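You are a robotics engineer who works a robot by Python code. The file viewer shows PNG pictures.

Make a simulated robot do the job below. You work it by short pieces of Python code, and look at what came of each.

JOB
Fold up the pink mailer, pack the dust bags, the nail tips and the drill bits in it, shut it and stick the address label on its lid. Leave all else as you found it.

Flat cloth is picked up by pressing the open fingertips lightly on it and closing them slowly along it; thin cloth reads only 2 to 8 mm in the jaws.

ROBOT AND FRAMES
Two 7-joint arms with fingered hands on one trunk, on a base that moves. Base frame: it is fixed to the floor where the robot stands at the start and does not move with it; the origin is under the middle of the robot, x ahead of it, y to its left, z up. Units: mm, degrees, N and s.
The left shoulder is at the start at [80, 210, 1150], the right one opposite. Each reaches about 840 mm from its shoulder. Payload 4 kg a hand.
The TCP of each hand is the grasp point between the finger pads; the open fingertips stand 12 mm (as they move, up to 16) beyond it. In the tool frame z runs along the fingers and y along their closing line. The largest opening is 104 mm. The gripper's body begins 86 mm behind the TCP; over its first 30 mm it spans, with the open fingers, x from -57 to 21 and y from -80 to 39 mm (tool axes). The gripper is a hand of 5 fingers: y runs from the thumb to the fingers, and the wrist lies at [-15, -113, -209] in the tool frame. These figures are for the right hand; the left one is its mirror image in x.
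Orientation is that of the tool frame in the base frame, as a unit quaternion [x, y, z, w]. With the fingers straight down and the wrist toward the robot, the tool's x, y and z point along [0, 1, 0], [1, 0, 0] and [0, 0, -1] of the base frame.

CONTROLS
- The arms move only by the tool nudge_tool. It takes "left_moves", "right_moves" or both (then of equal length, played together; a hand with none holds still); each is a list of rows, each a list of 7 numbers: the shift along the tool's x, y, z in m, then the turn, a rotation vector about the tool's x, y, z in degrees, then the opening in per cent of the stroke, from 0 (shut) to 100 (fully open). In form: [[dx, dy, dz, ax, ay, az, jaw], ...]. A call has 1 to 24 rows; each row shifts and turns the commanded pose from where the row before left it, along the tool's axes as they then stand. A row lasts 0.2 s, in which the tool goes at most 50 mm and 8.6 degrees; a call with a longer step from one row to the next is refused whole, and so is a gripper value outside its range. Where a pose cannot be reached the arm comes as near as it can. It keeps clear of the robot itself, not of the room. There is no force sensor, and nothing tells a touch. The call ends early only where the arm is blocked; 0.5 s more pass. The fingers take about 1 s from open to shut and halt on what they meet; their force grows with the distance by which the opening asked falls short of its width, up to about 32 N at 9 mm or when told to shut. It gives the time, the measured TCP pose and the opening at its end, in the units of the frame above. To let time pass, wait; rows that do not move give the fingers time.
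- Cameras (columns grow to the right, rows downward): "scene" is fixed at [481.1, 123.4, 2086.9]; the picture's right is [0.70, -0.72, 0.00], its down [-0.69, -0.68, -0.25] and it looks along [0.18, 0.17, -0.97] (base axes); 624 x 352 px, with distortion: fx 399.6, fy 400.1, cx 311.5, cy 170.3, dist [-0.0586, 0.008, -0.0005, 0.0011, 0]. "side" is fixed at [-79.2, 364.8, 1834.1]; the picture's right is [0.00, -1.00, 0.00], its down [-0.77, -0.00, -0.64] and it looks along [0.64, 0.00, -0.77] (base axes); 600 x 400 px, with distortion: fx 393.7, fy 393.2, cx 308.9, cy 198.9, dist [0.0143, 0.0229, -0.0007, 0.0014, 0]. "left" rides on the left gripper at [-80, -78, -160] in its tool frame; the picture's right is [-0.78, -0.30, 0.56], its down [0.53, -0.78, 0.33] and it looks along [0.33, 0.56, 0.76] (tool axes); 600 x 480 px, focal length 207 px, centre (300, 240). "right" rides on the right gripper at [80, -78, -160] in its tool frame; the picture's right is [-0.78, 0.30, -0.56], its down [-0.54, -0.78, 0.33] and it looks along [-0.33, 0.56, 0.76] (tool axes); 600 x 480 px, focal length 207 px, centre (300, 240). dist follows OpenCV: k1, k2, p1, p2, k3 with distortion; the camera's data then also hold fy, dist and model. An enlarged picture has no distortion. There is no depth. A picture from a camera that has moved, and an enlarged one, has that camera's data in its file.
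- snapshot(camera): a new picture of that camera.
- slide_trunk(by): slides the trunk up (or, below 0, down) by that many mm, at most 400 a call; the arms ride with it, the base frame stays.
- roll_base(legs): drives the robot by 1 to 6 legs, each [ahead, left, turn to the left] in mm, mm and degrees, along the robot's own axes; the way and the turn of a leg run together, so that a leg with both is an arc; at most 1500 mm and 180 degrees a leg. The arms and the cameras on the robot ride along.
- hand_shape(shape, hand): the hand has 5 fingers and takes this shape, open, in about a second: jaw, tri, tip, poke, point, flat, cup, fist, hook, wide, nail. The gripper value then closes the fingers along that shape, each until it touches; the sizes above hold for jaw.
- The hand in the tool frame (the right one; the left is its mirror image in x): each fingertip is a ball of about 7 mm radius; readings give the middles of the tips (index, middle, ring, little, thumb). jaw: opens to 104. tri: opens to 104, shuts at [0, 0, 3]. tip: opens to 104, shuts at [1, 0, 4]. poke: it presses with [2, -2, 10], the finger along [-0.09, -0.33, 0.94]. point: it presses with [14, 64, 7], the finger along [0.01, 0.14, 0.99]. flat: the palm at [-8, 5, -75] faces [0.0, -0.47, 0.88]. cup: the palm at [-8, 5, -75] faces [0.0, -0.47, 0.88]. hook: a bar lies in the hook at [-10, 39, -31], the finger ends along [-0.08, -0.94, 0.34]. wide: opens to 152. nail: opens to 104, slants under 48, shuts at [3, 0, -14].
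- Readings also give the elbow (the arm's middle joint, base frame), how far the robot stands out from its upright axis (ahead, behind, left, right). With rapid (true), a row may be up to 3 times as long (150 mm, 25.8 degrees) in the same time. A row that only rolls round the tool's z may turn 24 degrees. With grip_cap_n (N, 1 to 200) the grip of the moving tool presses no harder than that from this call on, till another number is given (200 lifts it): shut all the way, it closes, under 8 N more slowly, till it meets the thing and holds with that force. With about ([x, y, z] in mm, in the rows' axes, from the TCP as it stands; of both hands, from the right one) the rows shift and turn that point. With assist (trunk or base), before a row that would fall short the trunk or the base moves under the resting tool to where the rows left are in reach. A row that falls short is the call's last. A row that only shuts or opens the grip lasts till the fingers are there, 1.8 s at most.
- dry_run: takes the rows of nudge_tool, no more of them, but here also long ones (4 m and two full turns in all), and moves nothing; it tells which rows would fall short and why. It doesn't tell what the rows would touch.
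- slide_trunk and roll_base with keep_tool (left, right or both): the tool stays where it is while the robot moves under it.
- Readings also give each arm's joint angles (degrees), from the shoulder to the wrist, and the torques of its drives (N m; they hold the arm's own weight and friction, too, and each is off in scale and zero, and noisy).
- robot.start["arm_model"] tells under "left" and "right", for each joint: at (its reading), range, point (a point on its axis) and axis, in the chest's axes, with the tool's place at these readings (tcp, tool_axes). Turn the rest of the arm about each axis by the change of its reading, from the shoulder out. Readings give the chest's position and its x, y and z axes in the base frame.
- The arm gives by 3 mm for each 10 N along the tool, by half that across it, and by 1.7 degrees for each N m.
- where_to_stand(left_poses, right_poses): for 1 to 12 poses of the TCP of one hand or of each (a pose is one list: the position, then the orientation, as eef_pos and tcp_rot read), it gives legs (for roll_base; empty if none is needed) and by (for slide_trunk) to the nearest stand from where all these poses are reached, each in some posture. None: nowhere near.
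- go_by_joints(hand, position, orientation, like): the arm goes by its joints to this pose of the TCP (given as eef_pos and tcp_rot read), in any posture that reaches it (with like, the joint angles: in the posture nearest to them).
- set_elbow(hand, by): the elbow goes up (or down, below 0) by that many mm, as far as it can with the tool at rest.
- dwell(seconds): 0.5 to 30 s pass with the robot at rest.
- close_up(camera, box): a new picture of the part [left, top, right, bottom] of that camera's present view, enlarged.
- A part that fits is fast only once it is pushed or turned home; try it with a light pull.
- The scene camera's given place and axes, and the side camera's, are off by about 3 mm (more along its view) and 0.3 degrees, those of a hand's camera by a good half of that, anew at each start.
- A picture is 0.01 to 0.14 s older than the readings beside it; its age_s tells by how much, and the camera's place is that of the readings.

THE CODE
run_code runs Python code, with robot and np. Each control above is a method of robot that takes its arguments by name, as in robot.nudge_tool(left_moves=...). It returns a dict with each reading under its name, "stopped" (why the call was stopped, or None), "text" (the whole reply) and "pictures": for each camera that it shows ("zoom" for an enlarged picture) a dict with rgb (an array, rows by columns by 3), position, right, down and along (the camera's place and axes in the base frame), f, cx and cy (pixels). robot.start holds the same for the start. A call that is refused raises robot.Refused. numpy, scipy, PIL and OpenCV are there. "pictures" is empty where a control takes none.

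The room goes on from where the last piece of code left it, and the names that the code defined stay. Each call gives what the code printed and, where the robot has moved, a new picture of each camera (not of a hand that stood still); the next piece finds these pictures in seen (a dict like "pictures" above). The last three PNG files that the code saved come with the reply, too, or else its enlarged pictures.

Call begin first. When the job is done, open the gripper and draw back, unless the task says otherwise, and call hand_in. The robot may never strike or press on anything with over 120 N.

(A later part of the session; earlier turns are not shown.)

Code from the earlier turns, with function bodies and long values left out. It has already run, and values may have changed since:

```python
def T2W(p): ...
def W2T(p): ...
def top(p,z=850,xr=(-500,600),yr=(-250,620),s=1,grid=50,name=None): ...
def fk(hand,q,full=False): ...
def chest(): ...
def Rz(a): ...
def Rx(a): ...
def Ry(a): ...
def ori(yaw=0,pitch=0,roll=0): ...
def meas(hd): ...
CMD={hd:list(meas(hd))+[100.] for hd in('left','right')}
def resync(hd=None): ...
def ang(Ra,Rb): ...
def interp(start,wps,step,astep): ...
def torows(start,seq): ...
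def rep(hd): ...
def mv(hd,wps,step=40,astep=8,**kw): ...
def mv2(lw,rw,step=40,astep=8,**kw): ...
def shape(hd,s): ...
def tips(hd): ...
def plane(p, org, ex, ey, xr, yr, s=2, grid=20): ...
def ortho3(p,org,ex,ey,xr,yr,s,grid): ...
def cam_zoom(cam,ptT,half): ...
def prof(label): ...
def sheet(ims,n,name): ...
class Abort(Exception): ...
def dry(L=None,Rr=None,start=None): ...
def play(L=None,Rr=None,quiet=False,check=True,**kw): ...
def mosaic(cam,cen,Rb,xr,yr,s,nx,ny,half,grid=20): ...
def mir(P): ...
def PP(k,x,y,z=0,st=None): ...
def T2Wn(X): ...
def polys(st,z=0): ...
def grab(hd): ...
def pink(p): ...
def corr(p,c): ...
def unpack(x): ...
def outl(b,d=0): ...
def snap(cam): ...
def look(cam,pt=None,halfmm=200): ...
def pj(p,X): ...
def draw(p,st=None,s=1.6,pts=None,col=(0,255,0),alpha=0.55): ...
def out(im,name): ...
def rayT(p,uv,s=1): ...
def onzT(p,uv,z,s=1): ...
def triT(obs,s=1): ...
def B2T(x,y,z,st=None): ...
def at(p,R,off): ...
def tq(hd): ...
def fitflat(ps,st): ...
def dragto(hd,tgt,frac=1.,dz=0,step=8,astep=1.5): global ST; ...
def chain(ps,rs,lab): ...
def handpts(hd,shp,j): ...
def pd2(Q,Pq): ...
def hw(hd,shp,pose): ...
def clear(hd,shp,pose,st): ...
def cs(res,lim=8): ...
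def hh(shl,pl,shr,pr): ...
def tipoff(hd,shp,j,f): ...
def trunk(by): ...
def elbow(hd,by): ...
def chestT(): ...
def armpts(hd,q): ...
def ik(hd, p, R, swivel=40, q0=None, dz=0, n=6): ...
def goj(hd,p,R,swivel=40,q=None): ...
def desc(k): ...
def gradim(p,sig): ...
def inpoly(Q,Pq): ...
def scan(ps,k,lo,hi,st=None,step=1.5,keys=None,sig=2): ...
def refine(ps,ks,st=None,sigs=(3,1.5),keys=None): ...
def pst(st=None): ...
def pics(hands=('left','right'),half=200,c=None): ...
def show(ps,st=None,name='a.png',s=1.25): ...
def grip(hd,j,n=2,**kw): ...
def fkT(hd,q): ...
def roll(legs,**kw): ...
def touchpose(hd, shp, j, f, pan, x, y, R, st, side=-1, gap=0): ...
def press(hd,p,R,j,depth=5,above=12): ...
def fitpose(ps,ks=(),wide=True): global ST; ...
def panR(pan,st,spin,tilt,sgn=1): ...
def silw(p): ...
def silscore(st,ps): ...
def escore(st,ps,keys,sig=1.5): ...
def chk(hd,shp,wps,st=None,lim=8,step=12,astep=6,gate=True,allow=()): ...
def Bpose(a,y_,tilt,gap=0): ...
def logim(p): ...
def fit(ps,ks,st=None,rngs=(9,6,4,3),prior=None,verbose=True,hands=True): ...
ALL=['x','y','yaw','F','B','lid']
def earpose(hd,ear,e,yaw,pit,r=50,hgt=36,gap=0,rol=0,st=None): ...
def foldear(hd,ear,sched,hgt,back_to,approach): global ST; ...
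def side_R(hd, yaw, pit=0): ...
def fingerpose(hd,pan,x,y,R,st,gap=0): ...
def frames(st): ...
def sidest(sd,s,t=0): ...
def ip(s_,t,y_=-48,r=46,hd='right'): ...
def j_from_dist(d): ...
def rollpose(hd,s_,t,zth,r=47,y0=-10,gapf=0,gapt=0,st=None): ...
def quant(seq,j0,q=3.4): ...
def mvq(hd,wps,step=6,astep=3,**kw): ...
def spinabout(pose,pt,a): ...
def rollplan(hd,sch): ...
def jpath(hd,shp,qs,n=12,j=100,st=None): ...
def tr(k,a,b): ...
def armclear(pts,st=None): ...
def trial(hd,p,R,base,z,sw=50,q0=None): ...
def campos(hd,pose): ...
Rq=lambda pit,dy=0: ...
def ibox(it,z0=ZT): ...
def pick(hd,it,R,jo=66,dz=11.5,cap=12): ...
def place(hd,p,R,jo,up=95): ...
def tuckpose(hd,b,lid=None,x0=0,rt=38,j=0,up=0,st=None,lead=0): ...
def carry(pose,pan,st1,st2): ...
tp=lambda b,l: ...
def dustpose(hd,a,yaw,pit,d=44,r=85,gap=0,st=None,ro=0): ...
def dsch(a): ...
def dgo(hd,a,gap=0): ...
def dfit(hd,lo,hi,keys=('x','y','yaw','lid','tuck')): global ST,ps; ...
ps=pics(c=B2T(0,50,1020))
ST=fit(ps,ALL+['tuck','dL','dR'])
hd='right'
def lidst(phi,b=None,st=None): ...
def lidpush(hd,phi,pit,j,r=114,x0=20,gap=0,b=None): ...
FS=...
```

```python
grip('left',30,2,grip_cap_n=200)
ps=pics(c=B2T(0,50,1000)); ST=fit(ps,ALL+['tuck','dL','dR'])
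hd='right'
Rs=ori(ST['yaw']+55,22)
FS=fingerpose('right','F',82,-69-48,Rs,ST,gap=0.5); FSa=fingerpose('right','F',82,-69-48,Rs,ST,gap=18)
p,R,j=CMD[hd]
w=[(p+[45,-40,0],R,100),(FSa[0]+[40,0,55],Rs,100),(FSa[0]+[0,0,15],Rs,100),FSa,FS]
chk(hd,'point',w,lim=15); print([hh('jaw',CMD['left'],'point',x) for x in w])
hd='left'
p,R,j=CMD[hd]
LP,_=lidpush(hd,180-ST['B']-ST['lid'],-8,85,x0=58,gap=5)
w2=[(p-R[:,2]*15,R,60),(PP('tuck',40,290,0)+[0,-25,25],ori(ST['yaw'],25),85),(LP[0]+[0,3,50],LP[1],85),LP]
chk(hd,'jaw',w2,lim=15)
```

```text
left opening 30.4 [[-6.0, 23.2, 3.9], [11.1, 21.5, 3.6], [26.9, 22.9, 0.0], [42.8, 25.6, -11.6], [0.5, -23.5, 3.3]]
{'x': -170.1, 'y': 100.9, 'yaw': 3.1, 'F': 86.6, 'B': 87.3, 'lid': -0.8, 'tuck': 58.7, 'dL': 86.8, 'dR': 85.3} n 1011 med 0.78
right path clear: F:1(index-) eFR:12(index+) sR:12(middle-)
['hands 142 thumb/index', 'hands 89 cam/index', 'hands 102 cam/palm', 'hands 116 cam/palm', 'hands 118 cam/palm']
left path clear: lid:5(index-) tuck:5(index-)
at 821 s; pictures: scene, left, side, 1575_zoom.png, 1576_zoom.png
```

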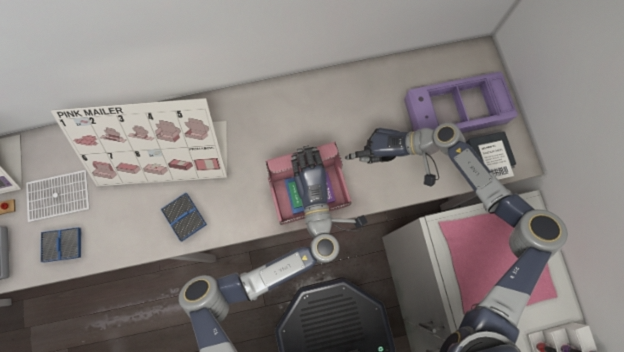

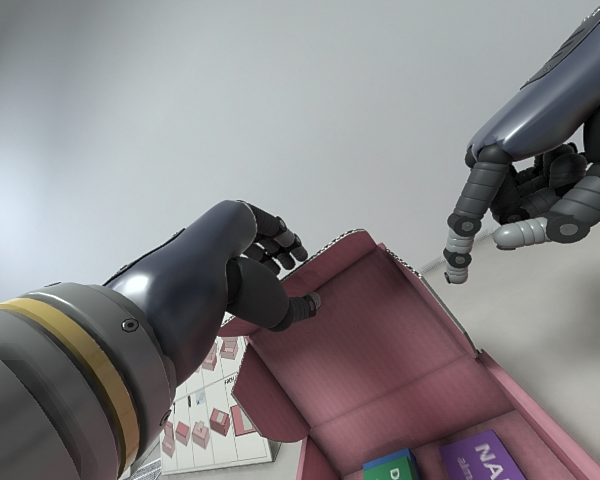

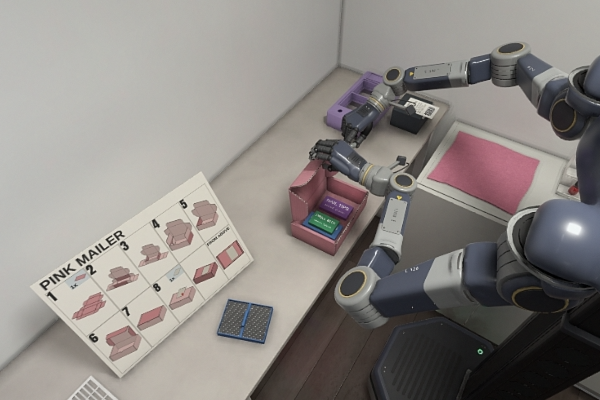

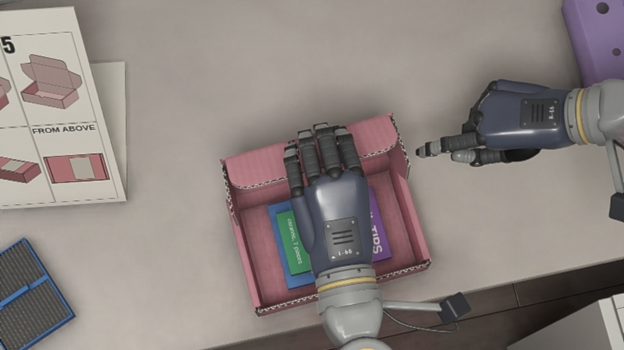

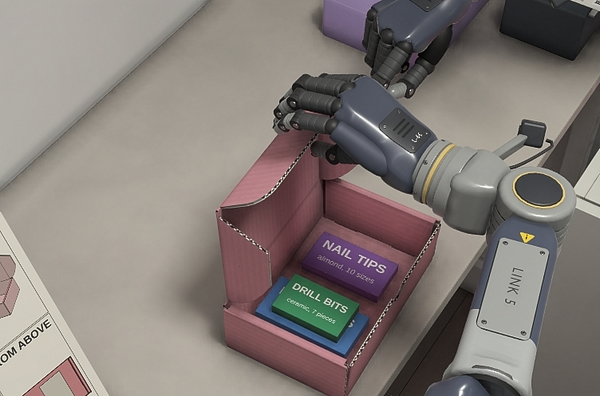

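```python
mv('right',w[:3],step=25); mv('right',w[3:],step=6)
mv('left',w2[:3],step=15,astep=6); mv('left',w2[3:],step=12)
def lpit(phi): return np.interp(phi,[25,48,70,93],[15,5,0,-8])
def lgo(phis,x0=58,j=85,**kw):
    mv('left',[lidpush('left',f,lpit(f),j,x0=x0,**kw)[0] for f in phis],step=6,astep=3)
def lfit(lo,hi,keys=('x','y','yaw','B','tuck','dL','dR','rx')):
    global ST,ps
    ps=pics(c=B2T(0,20,960),half=170); st=dict(ST); st['lid']=scan(ps,'lid',180-st['B']-hi,180-st['B']-lo,st); ST=fit(ps,list(keys)+['lid'],st); print('phi',180-ST['B']-ST['lid'])
lgo([93,87,81,75])
lfit(65,90); show(ps,ST)
```

```text
right: at [-26.6 -11.3 898.8] err [-0.5 -0.7 -1.1] aerr 0.5 open 0.0 q [76.4, 61.4, -126.5, 89.6, -38.8, 21.5, 81.2]
 right: at [-26.9   5.5 884.9] err [ 0.2 -1.3 -1. ] aerr 0.6 open 0.0 q [73.1, 59.0, -124.1, 84.3, -38.0, 23.4, 80.0]
 left: at [-119.4  148.2 1099.8] err [ 1.  -0.   0.5] aerr 0.2 open 90.2 q [-8.2, 68.9, -52.0, 61.7, 26.8, -93.1, 53.5]
 left: at [-119.5  145.7 1049.8] err [0.9 0.5 0.5] aerr 0.1 open 90.2 q [-7.4, 63.5, -54.8, 61.5, 24.5, -87.5, 55.4]
 left: at [-116.2  104.5 1043.3] err [1.9 1.7 0.4] aerr 0.2 open 88.4 q [-4.6, 56.6, -59.4, 76.4, 15.9, -91.4, 63.0]
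{'x': -169.5, 'y': 100.0, 'yaw': 2.9, 'B': 91.5, 'tuck': 57.1, 'dL': 86.8, 'dR': 85.1, 'rx': 0.8, 'lid': 8.9} n 864 med 0.66
phi 79.58370949379369
at 832 s; pictures: scene, right, left, side, a.png
```

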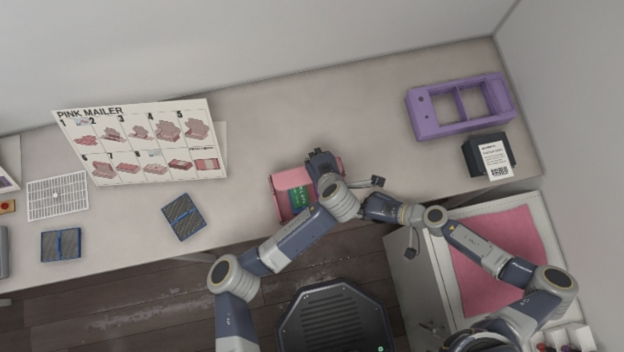

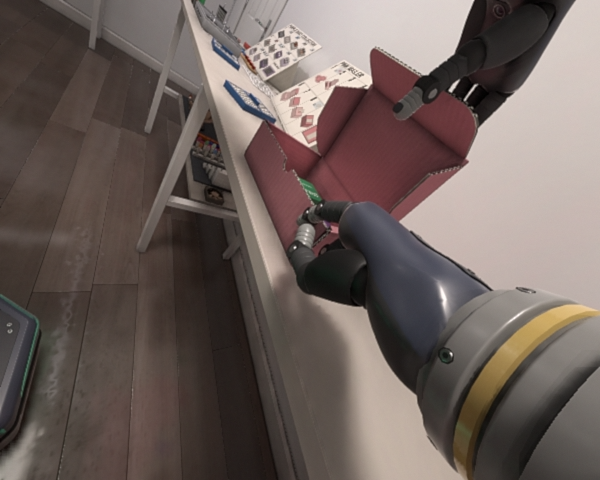

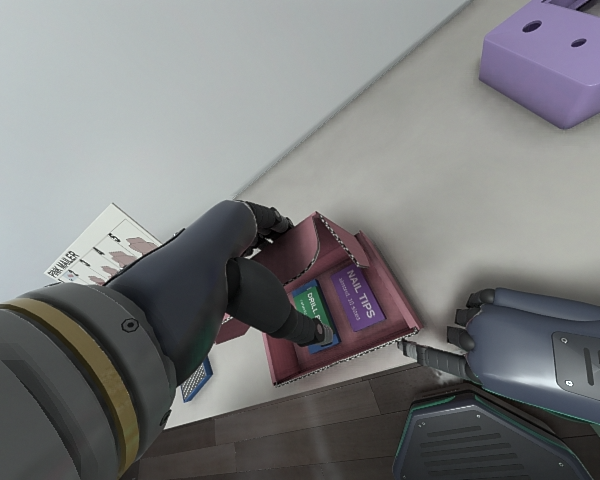

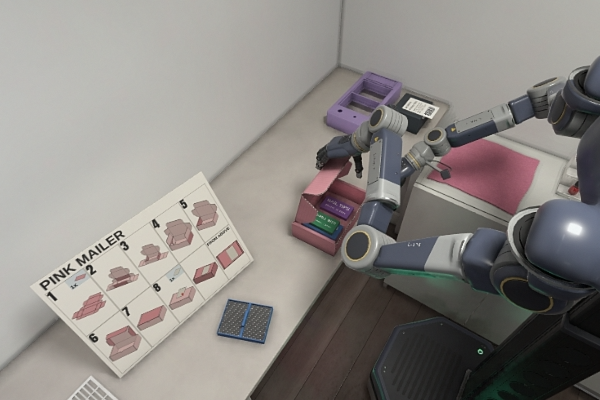

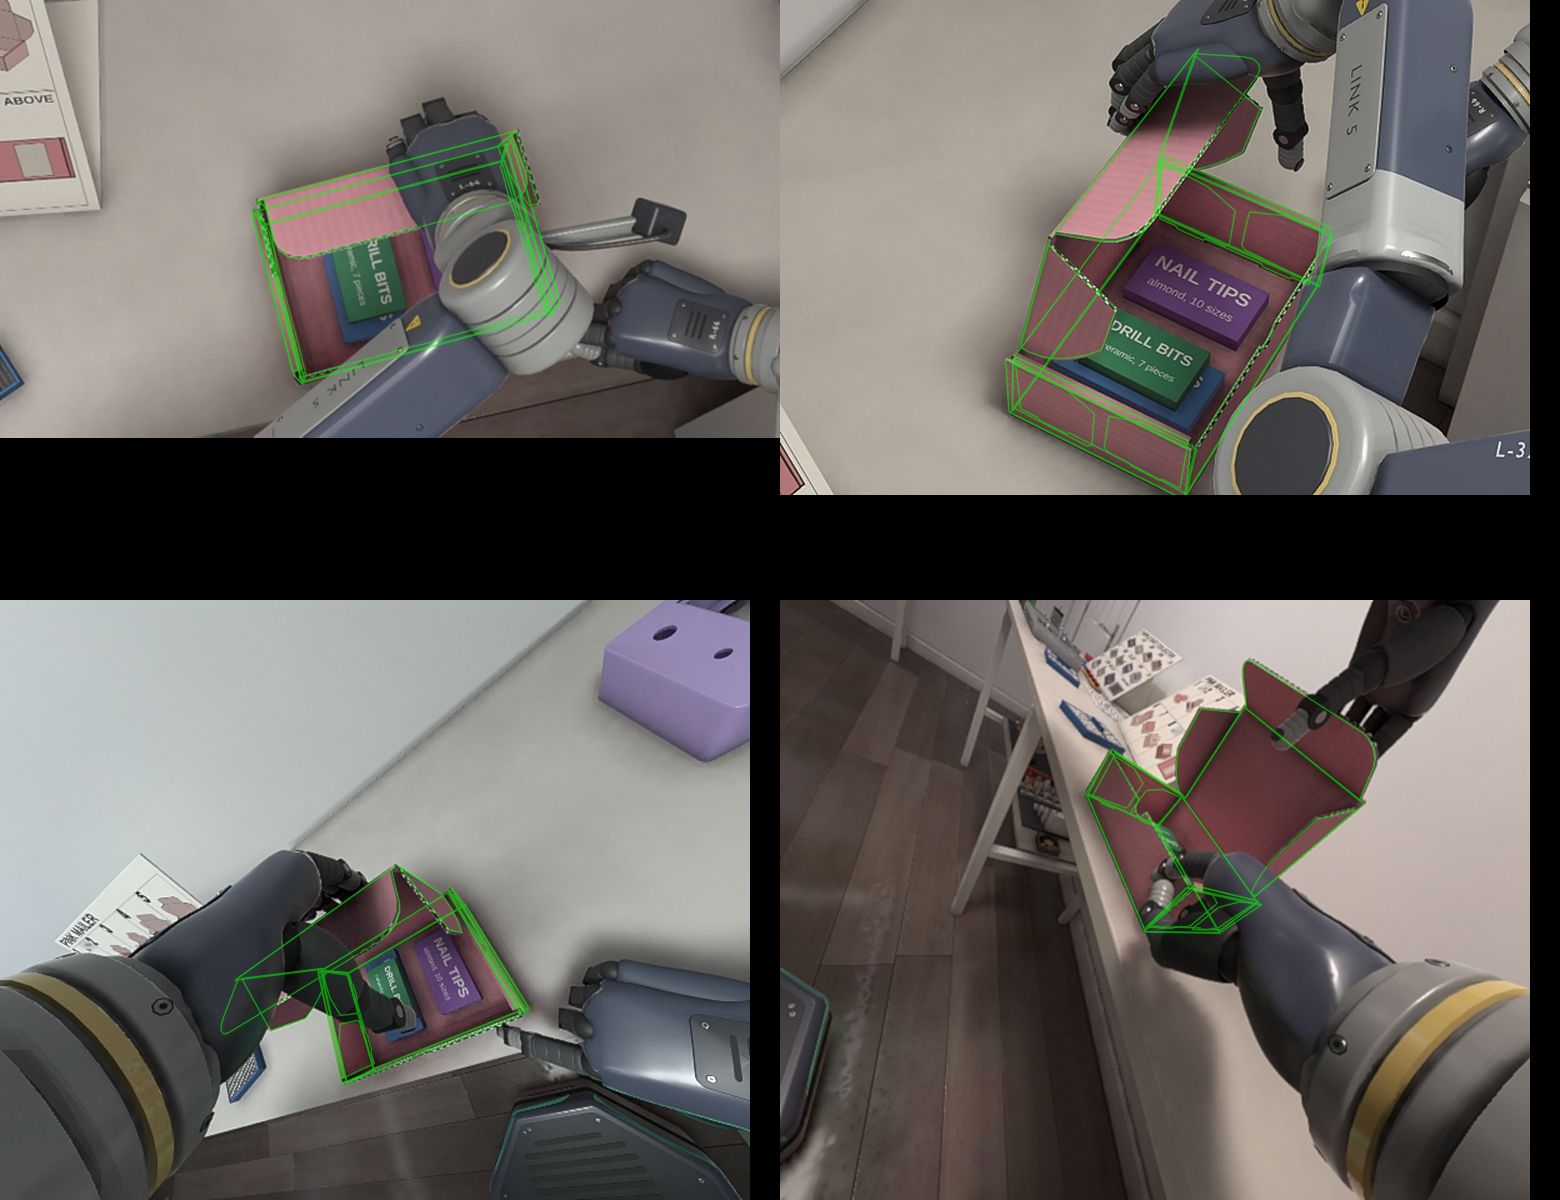

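```python
ST['rx']=0
lgo([72,67,62,57])
lfit(50,72,keys=('x','y','yaw','B','tuck','dL','dR'))
zs=[look('side',B2T(-100,40,930),60),look('scene',B2T(-100,40,930),60),look('left',B2T(100,40,930),50),look('right',B2T(-100,40,930),70)]
sheet([draw(p,None,1.25) for p in zs],2,'b.png'); show(ps,ST)
```

```text
left: at [-115.    61.9 1026.7] err [ 0.6 -1.2  0.3] aerr 0.2 open 88.5 q [-2.4, 50.6, -65.8, 86.3, 8.4, -93.5, 69.4]
{'x': -169.0, 'y': 99.7, 'yaw': 2.6, 'B': 91.5, 'tuck': 52.9, 'dL': 89.6, 'dR': 85.9, 'lid': 32.3} n 880 med 0.94
phi 56.23388064249475
at 835 s; pictures: scene, left, side, b.png, a.png
```

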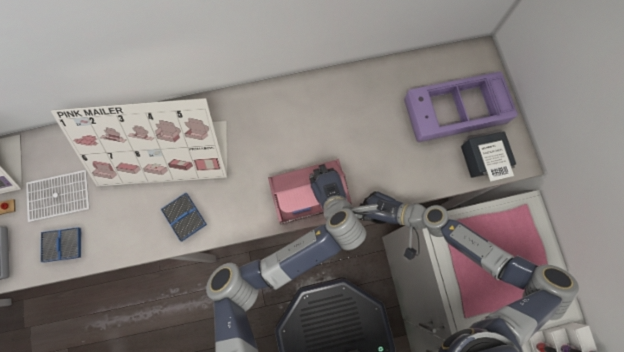

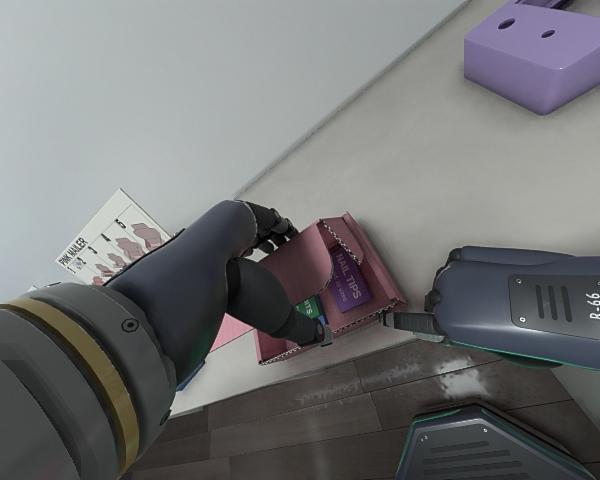

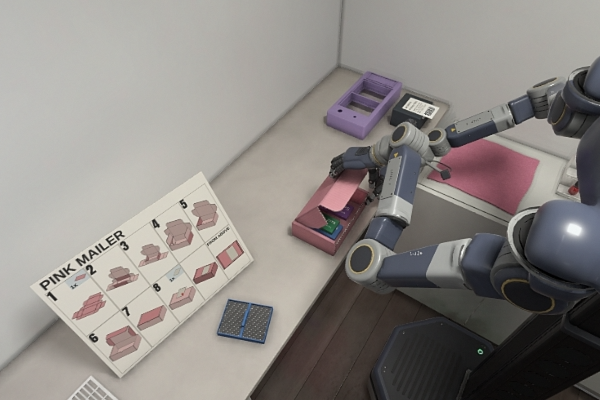

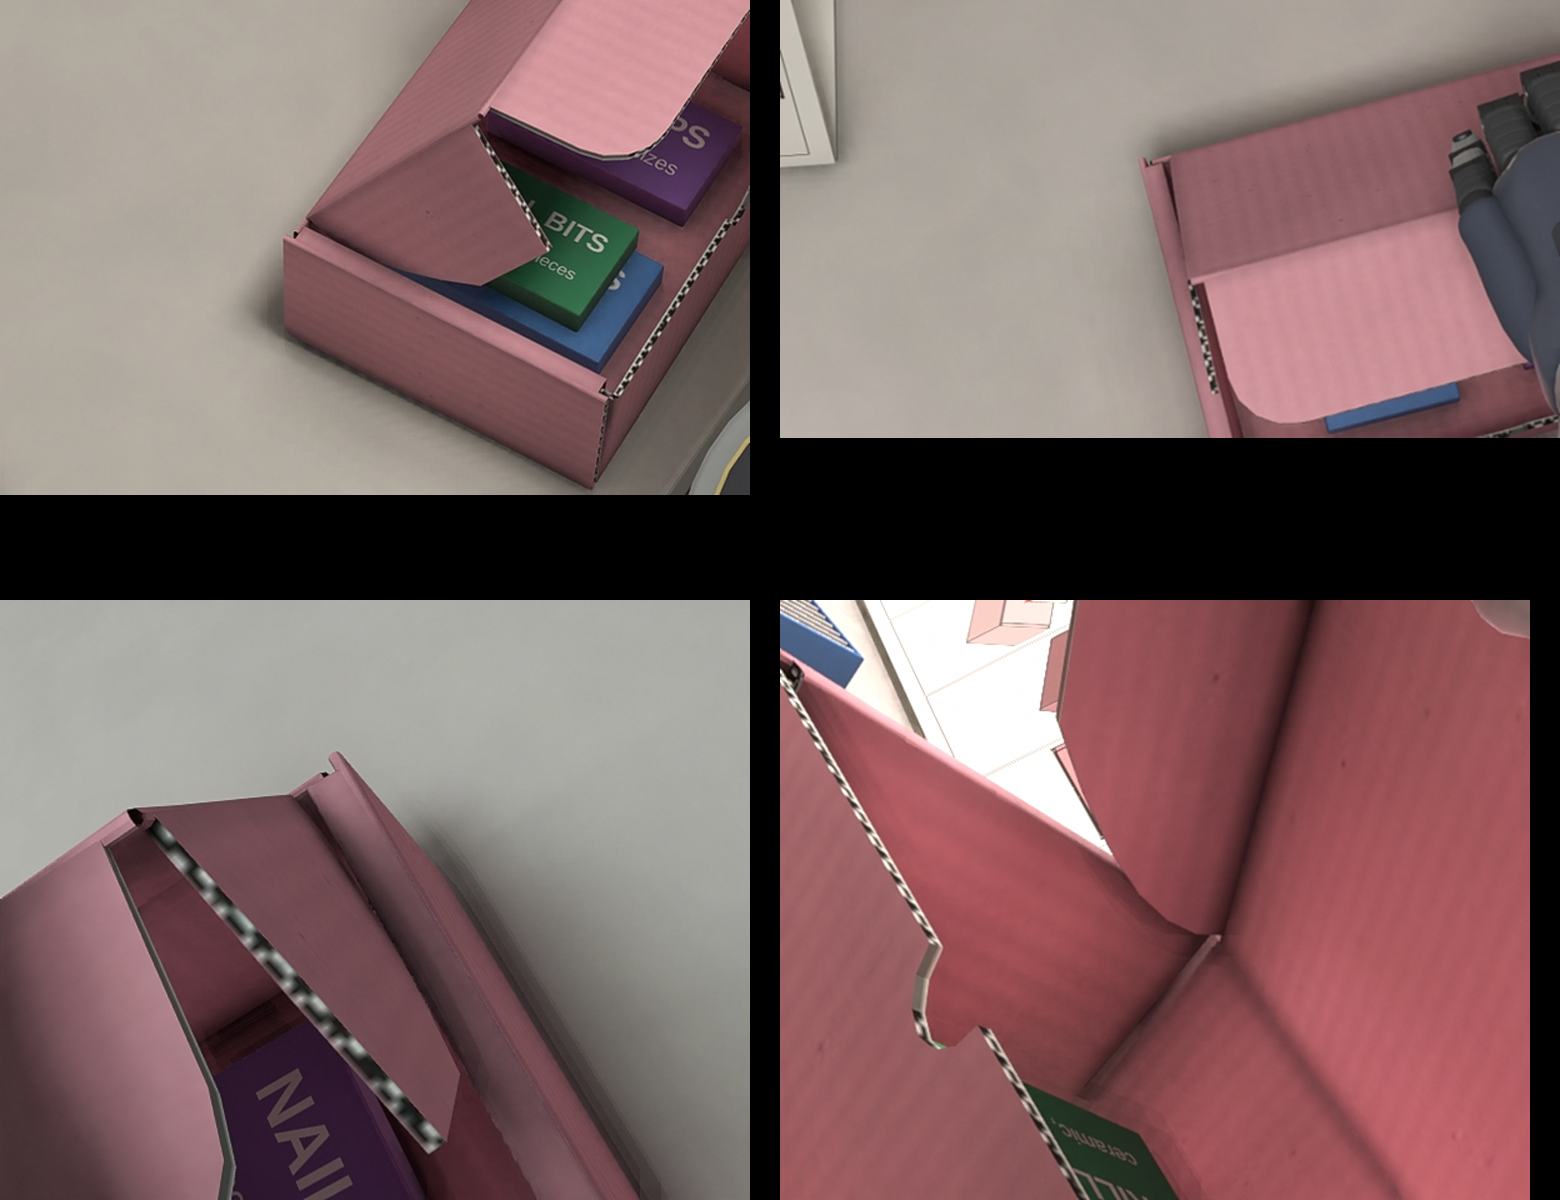

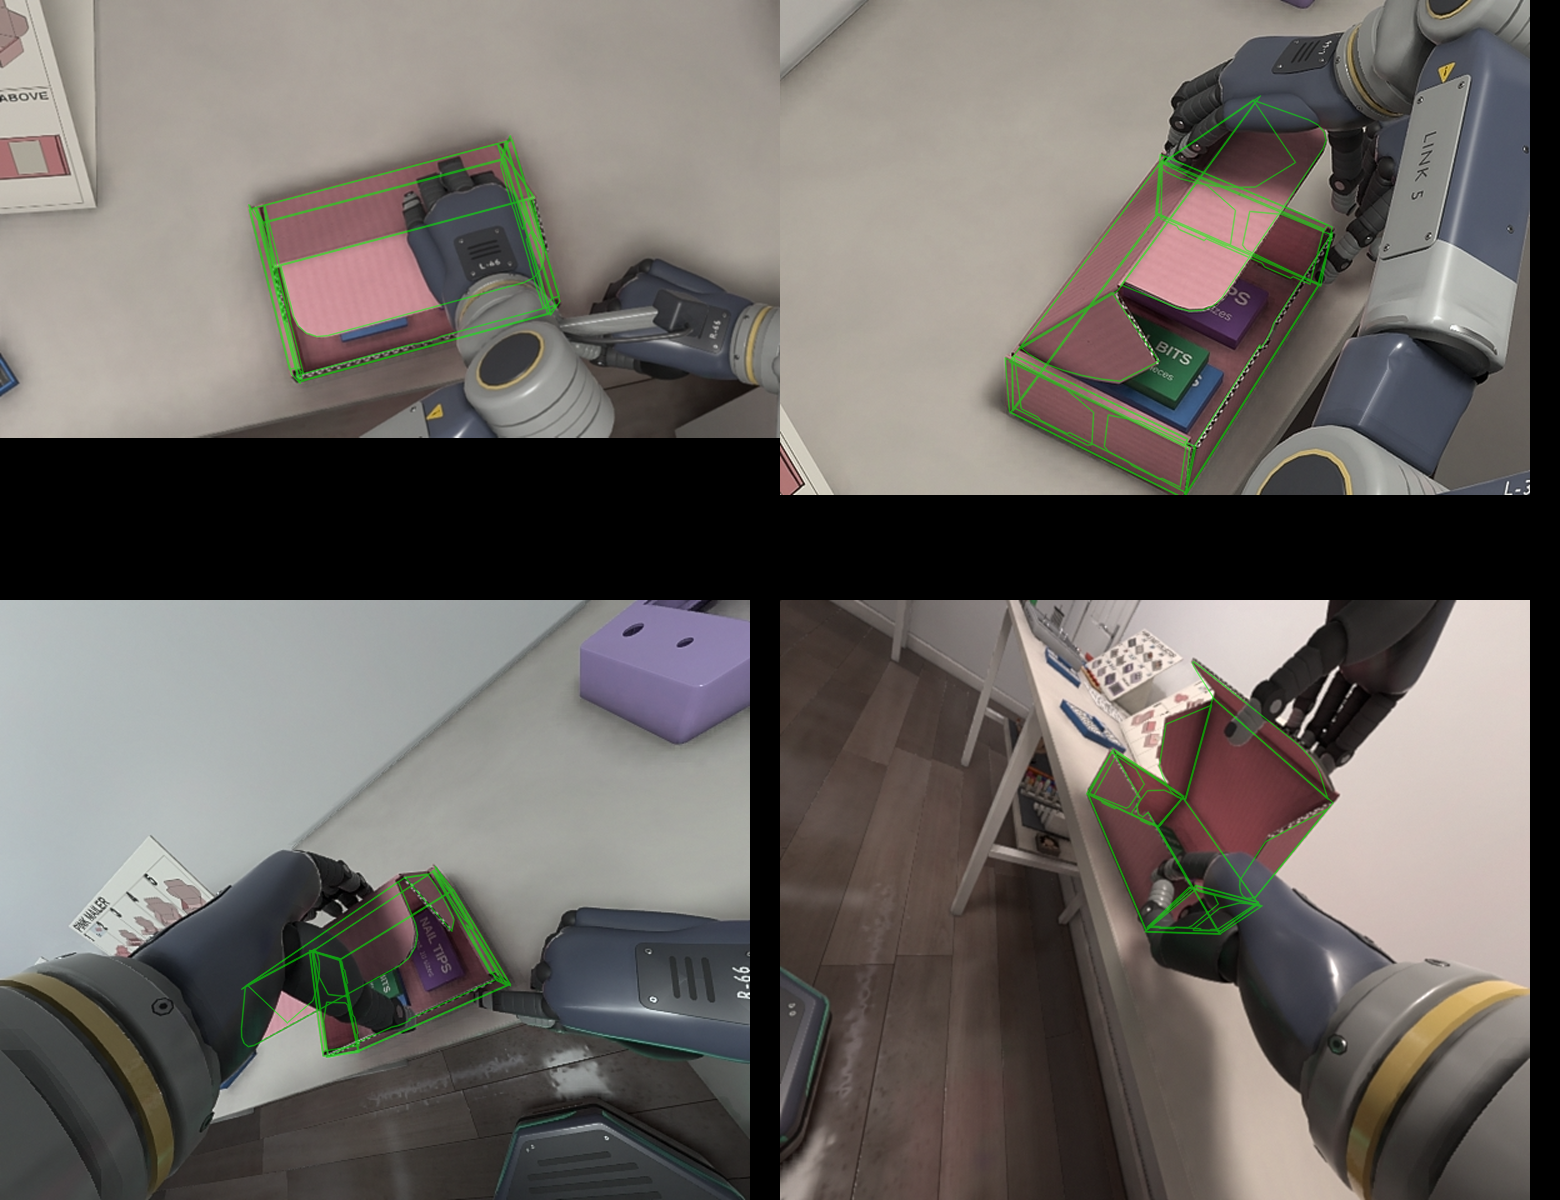

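```python
for f in (48,42):
    pose,st=lidpush('left',f,lpit(f),85,x0=58); print(f,hh('jaw',pose,'point',CMD['right']),cs(clear('right','point',CMD['right'],st),30))
lgo([52,47,42])
lfit(35,55,keys=('x','y','yaw','B','tuck','dL','dR')); show(ps,ST)
for yw,pt,ro,j in [(90,0,0,100),(90,0,10,100),(90,0,-10,100),(90,10,10,100)]:
    R=ori(ST['yaw']+yw,pt,ro)
    BS=touchpose('right','jaw',j,0,'B',-25,69+32,R,ST)
    Rb,tb=frames(ST)['base']; X,r_,lab=hw('right','jaw',BS)
    print(yw,pt,ro,BS[0].round(),'wrist',(BS[0]+R@[-15,-113,-209]).round(),'thumb',((BS[0]+R@tipoff('right','jaw',j,4)-tb)@Rb).round(),cs(clear('right','jaw',BS,ST),15),hh('jaw',CMD['left'],'jaw',BS))
    trial('right',BS[0],R,(-181,-438),1326,60)
```

```text
48 hands 62 thumb/index F:-1(index-) eFR:11(index+) sR:11(middle-) pR:14(middle+) iR:14(index-)
42 hands 56 thumb/index F:-1(index-) eFR:11(index+) sR:11(middle-) pR:14(middle+) iR:14(index-)
 left: at [-112.4   40.1 1005.4] err [1.7 1.1 1. ] aerr 0.3 open 90.2 q [-0.7, 45.7, -72.7, 90.4, 0.1, -92.7, 75.0]
{'x': -168.5, 'y': 99.7, 'yaw': 2.6, 'B': 90.7, 'tuck': 49.7, 'dL': 95.3, 'dR': 89.1, 'lid': 49.2} n 818 med 0.9
phi 40.15455160452698
90 0 0 [-256.  172.  896.] wrist [-144.  192. 1105.] thumb [-141.  119.   52.] B:-6(thumb-) lid:-5(thumb-) sL:13(index-) pL:13(index-) hands -8 little/cam
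(-181, -438) 1326 q [-15.  67. -61.   6.  99. -60. -89.] e 11.9 sw 60 elb [ -22.  -88. 1200.] 
90 0 10 [-256.  172.  896.] wrist [-145.  228. 1099.] thumb [-141.  122.   45.] B:-1(thumb-) lid:-0(thumb-) sL:14(index-) pL:15(index-) hands 21 ring/cam
(-181, -438) 1326 q [-14.  67. -62.   6. 100. -63. -84.] e 32.7 sw 61 elb [ -20.  -87. 1202.] 
90 0 -10 [-256.  172.  896.] wrist [-142.  155. 1104.] thumb [-141.  115.   60.] lid:-10(thumb-) B:-10(thumb+) tuck:9(cam-) sL:12(index-) pL:13(index-) hands -14 little/cam
(-181, -438) 1326 q [ -8.  63. -64.  20. -86.  53.  95.] e 0.0 sw 60 elb [   9.  -93. 1181.] 
90 10 10 [-255.  172.  906.] wrist [-110.  230. 1087.] thumb [-137.  122.   65.] B:-1(thumb-) lid:-0(thumb-) sL:15(index-) hands 5 middle/cam
(-181, -438) 1326 q [-11.  66. -62.   6. 110. -66. -91.] e 30.9 sw 61 elb [  -4.  -87. 1197.]
at 836 s; pictures: scene, right, left, side, a.png
```

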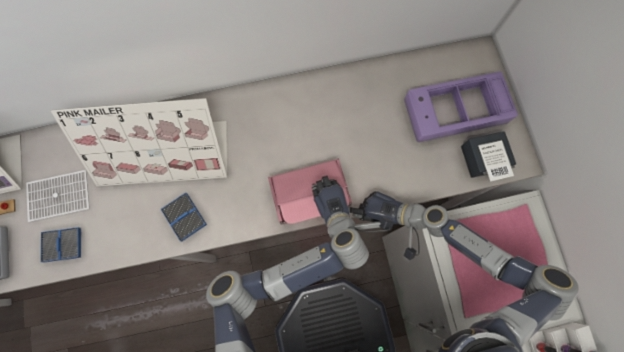

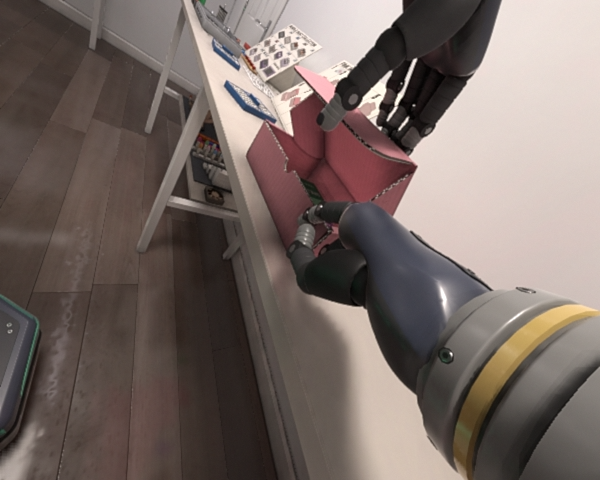

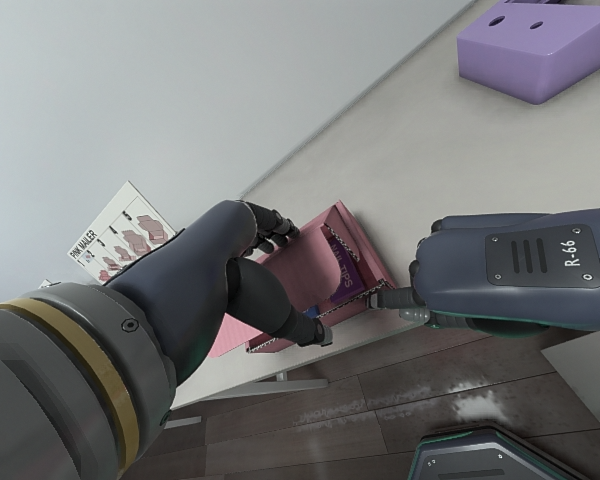

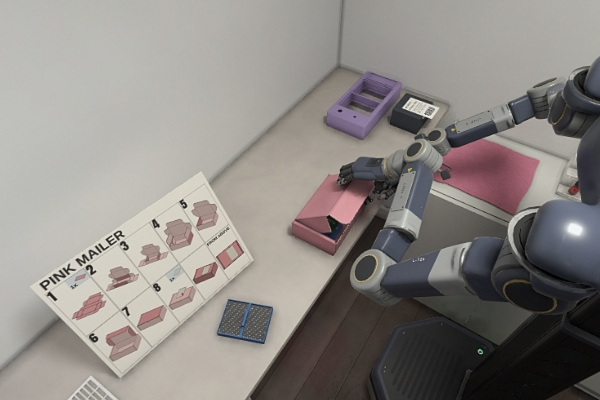

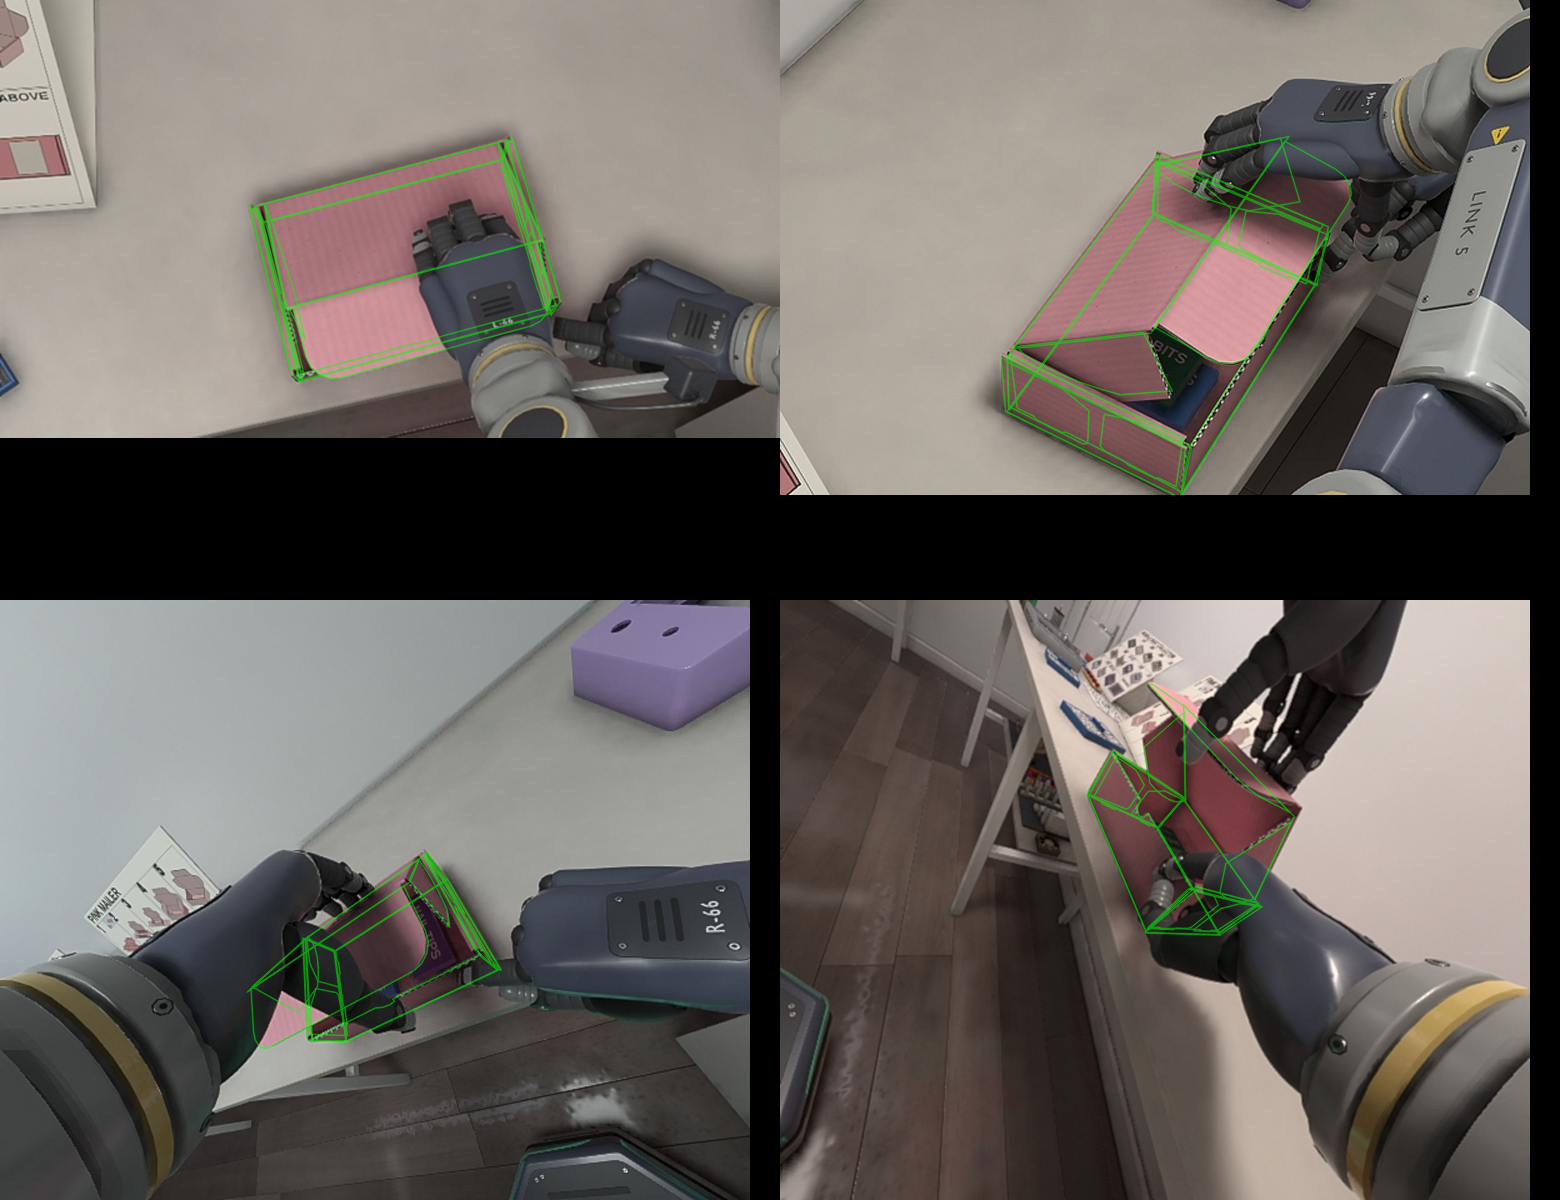

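```python
ST.update(dL=88,dR=87,tuck=53)
for xs,yw,pt,ro in [(88,85,0,0),(88,90,5,0),(88,80,5,0),(80,95,0,0),(88,80,0,6)]:
    R=ori(ST['yaw']+yw,pt,ro); BS=fingerpose('right','B',xs,69+38,R,ST)
    print(xs,yw,pt,ro,BS[0].round(),cs(clear('right','point',BS,ST),15),hh('jaw',CMD['left'],'point',BS))
    trial('right',BS[0],R,(-181,-438),1326,60)
def tuckpush(phi,b,r=108,dep=33,x0=58,gapt=0,hd='left'):
    st=lidst(phi,b); Rb,tb=frames(st)['base']
    f=Rb.T@(PP('lid',x0,133.5+r,-8.3,st)-tb); th=Rb.T@(PP('tuck',x0,267.9+dep,-(8.3+gapt),st)-tb)
    d=f-th; pit=np.degrees(np.arctan2(d[2],d[1])); R=ori(st['yaw'],pit); j=j_from_dist(np.linalg.norm(d))
    m=(f+th)/2; m[0]+=11
    return (Rb@m+tb-R@[0,0,3.5],R,j),pit,st
TS=[(38,53,114,40,22),(36,53,112,38,6),(34,62,110,36,0),(32,75,108,35,0),(30,88,108,34,0),(28,98,108,33,0),(24,99,108,31,0),(20,97,108,29,0)]
for phi,b,r,dep,g in TS:
    pose,pit,st=tuckpush(phi,b,r,dep,gapt=g)
    Rb,tb=frames(st)['base']; tip=Rb.T@(PP('tuck',0,326.7,0,st)-tb); ft=Rb.T@(PP('F',0,-133.5,0,st)-tb)
    print(phi,b,'pit',round(pit),'j',round(pose[2]),'tucktip',tip[1:].round(),'Ftop',ft[1:].round(),cs(clear('left','jaw',pose,st),8))
```

```text
88 85 0 0 [-21. 191. 900.] B:-1(index-) lid:-1(index-) sR:0(thumb-) pR:1(thumb-) dR:4(index+) eBR:5(thumb-) iR:6(thumb+) hands 93 index/index
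(-181, -438) 1326 q [  10.   67.  -61.    6.   98.  -74. -103.] e 2.3 sw 60 elb [  92.  -89. 1201.] 
88 90 5 0 [-22. 196. 895.] B:-1(index-) lid:-0(index-) sR:3(thumb-) dR:3(index+) pR:5(thumb+) iR:6(index-) eBR:6(index+) hands 98 index/index
(-181, -438) 1326 q [  11.   66.  -62.    6.  102.  -75. -110.] e 15.7 sw 60 elb [  97.  -93. 1197.] 
88 80 5 0 [-20. 185. 895.] B:-1(index-) lid:-1(index-) sR:2(thumb-) dR:2(index+) pR:2(thumb+) iR:5(index-) eBR:6(index+) hands 94 index/index
(-181, -438) 1326 q [ 14.  64. -62.  12. -78.  72.  79.] e 0.0 sw 60 elb [ 113. -103. 1186.] 
80 95 0 0 [-32. 201. 900.] sR:-2(thumb-) B:-1(index-) lid:-0(index-) eBR:1(thumb-) pR:2(thumb-) iR:3(thumb+) dR:8(thumb-) hands 92 index/index
(-181, -438) 1326 q [   8.   68.  -61.    6.   96.  -75. -109.] e 18.2 sw 60 elb [  84.  -86. 1205.] 
88 80 0 6 [-20. 185. 899.] B:0(index-) sR:0(thumb-) pR:1(thumb-) lid:2(index-) eBR:5(thumb-) iR:5(thumb+) dR:6(index+) hands 98 index/index
(-181, -438) 1326 q [ 10.  67. -61.   6.  98. -75. -96.] e 6.8 sw 60 elb [  94.  -90. 1200.] 
38 53 pit -20 j 55 tucktip [-94. 131.] Ftop [-72.  64.] lid:-0(index-)
36 53 pit -8 j 47 tucktip [-97. 125.] Ftop [-72.  64.] lid:-0(index-) tuck:7(thumb-)
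34 62 pit 3 j 44 tucktip [-95. 111.] Ftop [-72.  64.] lid:-0(index-) tuck:0(thumb-)
32 75 pit 11 j 42 tucktip [-88.  94.] Ftop [-72.  64.] lid:-1(index-) tuck:0(thumb-)
30 88 pit 20 j 38 tucktip [-79.  81.] Ftop [-72.  64.] lid:-1(index-) tuck:-0(thumb-)
28 98 pit 27 j 35 tucktip [-70.  71.] Ftop [-72.  64.] lid:-0(index-) tuck:0(thumb-)
24 99 pit 30 j 33 tucktip [-69.  61.] Ftop [-72.  64.] lid:-0(index-) tuck:-0(thumb-)
20 97 pit 31 j 33 tucktip [-71.  52.] Ftop [-72.  64.] lid:-0(index-) tuck:0(thumb-)
at 836 s; pictures: none, as the robot has not moved
```

```python
hd='right'
p,R,j=CMD[hd]
w=[(p+[3,-14,0],R,100),(p+[70,-14,25],R,100),(p+[110,60,60],ori(75,12),100)]
chk(hd,'point',w,lim=12)
mv(hd,w[:1],step=7); mv(hd,w[1:],step=25)
lfit(35,55,keys=('x','y','yaw','B','F','tuck'))
roll([[50,0,0]],keep_tool='both'); rep('left')
lfit(35,55,keys=('x','y','yaw','B','F','tuck'))
Rs=ori(ST['yaw']+88,8,4)
BS=fingerpose('right','B',89,69+38,Rs,ST,gap=1); BSa=fingerpose('right','B',89,69+38,Rs,ST,gap=18)
w=[(BSa[0]+[60,0,40],Rs,100),(BSa[0]+[10,0,5],Rs,100),BSa,BS]
chk(hd,'point',w,lim=12)
mv(hd,w[:2],step=25); mv(hd,w[2:],step=6)
lfit(35,55,keys=('x','y','yaw','B','F','tuck')); show(ps,ST)
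```

```text
right path clear: 
 right: at [-23.5  -9.2 885.9] err [ 0.5 -1.9 -0. ] aerr 0.2 open 96.2 q [76.2, 59.2, -126.1, 86.6, -38.3, 22.6, 79.1]
 right: at [ 82.8  67.  945.3] err [-0.1  0.2 -0.6] aerr 0.4 open 96.2 q [59.4, 76.0, -114.6, 62.9, -34.5, 55.8, 80.2]
{'x': -167.1, 'y': 93.2, 'yaw': -0.0, 'B': 91.8, 'F': 85.5, 'tuck': 55.7, 'lid': 43.4} n 944 med 0.54
phi 44.75309448784217
base [-180.7 -388.     0. ] 0.6000000000000014
 left: at [-114.    39.6 1003.5] err [0. 0. 0.] aerr 0.0 open 88.3 q [-1.1, 41.0, -75.5, 97.9, -4.2, -99.3, 77.6]
{'x': -166.9, 'y': 89.9, 'yaw': -1.0, 'B': 91.9, 'F': 85.4, 'tuck': 54.7, 'lid': 41.9} n 954 med 0.51
phi 46.22246078312629
right path clear: B:1(index-) lid:3(index-) sR:6(thumb-) dR:6(index+) iR:6(index-) eBR:6(index+) pR:6(index-)
 right: at [ -3.6 192.5 896.8] err [ 0.2 -0.   0.7] aerr 0.2 open 96.2 q [22.5, 68.0, -109.0, 19.6, -32.0, 73.1, 74.1]
 right: at [-14.7 174.8 890.6] err [-0.7 -0.7  0.1] aerr 0.2 open 96.2 q [27.4, 68.4, -110.5, 30.2, -33.7, 67.3, 76.7]
{'x': -166.6, 'y': 88.3, 'yaw': -1.3, 'B': 92.0, 'F': 85.6, 'tuck': 56.8, 'lid': 40.9} n 865 med 0.35
phi 47.10839712587744
at 846 s; pictures: scene, right, side, a.png
```

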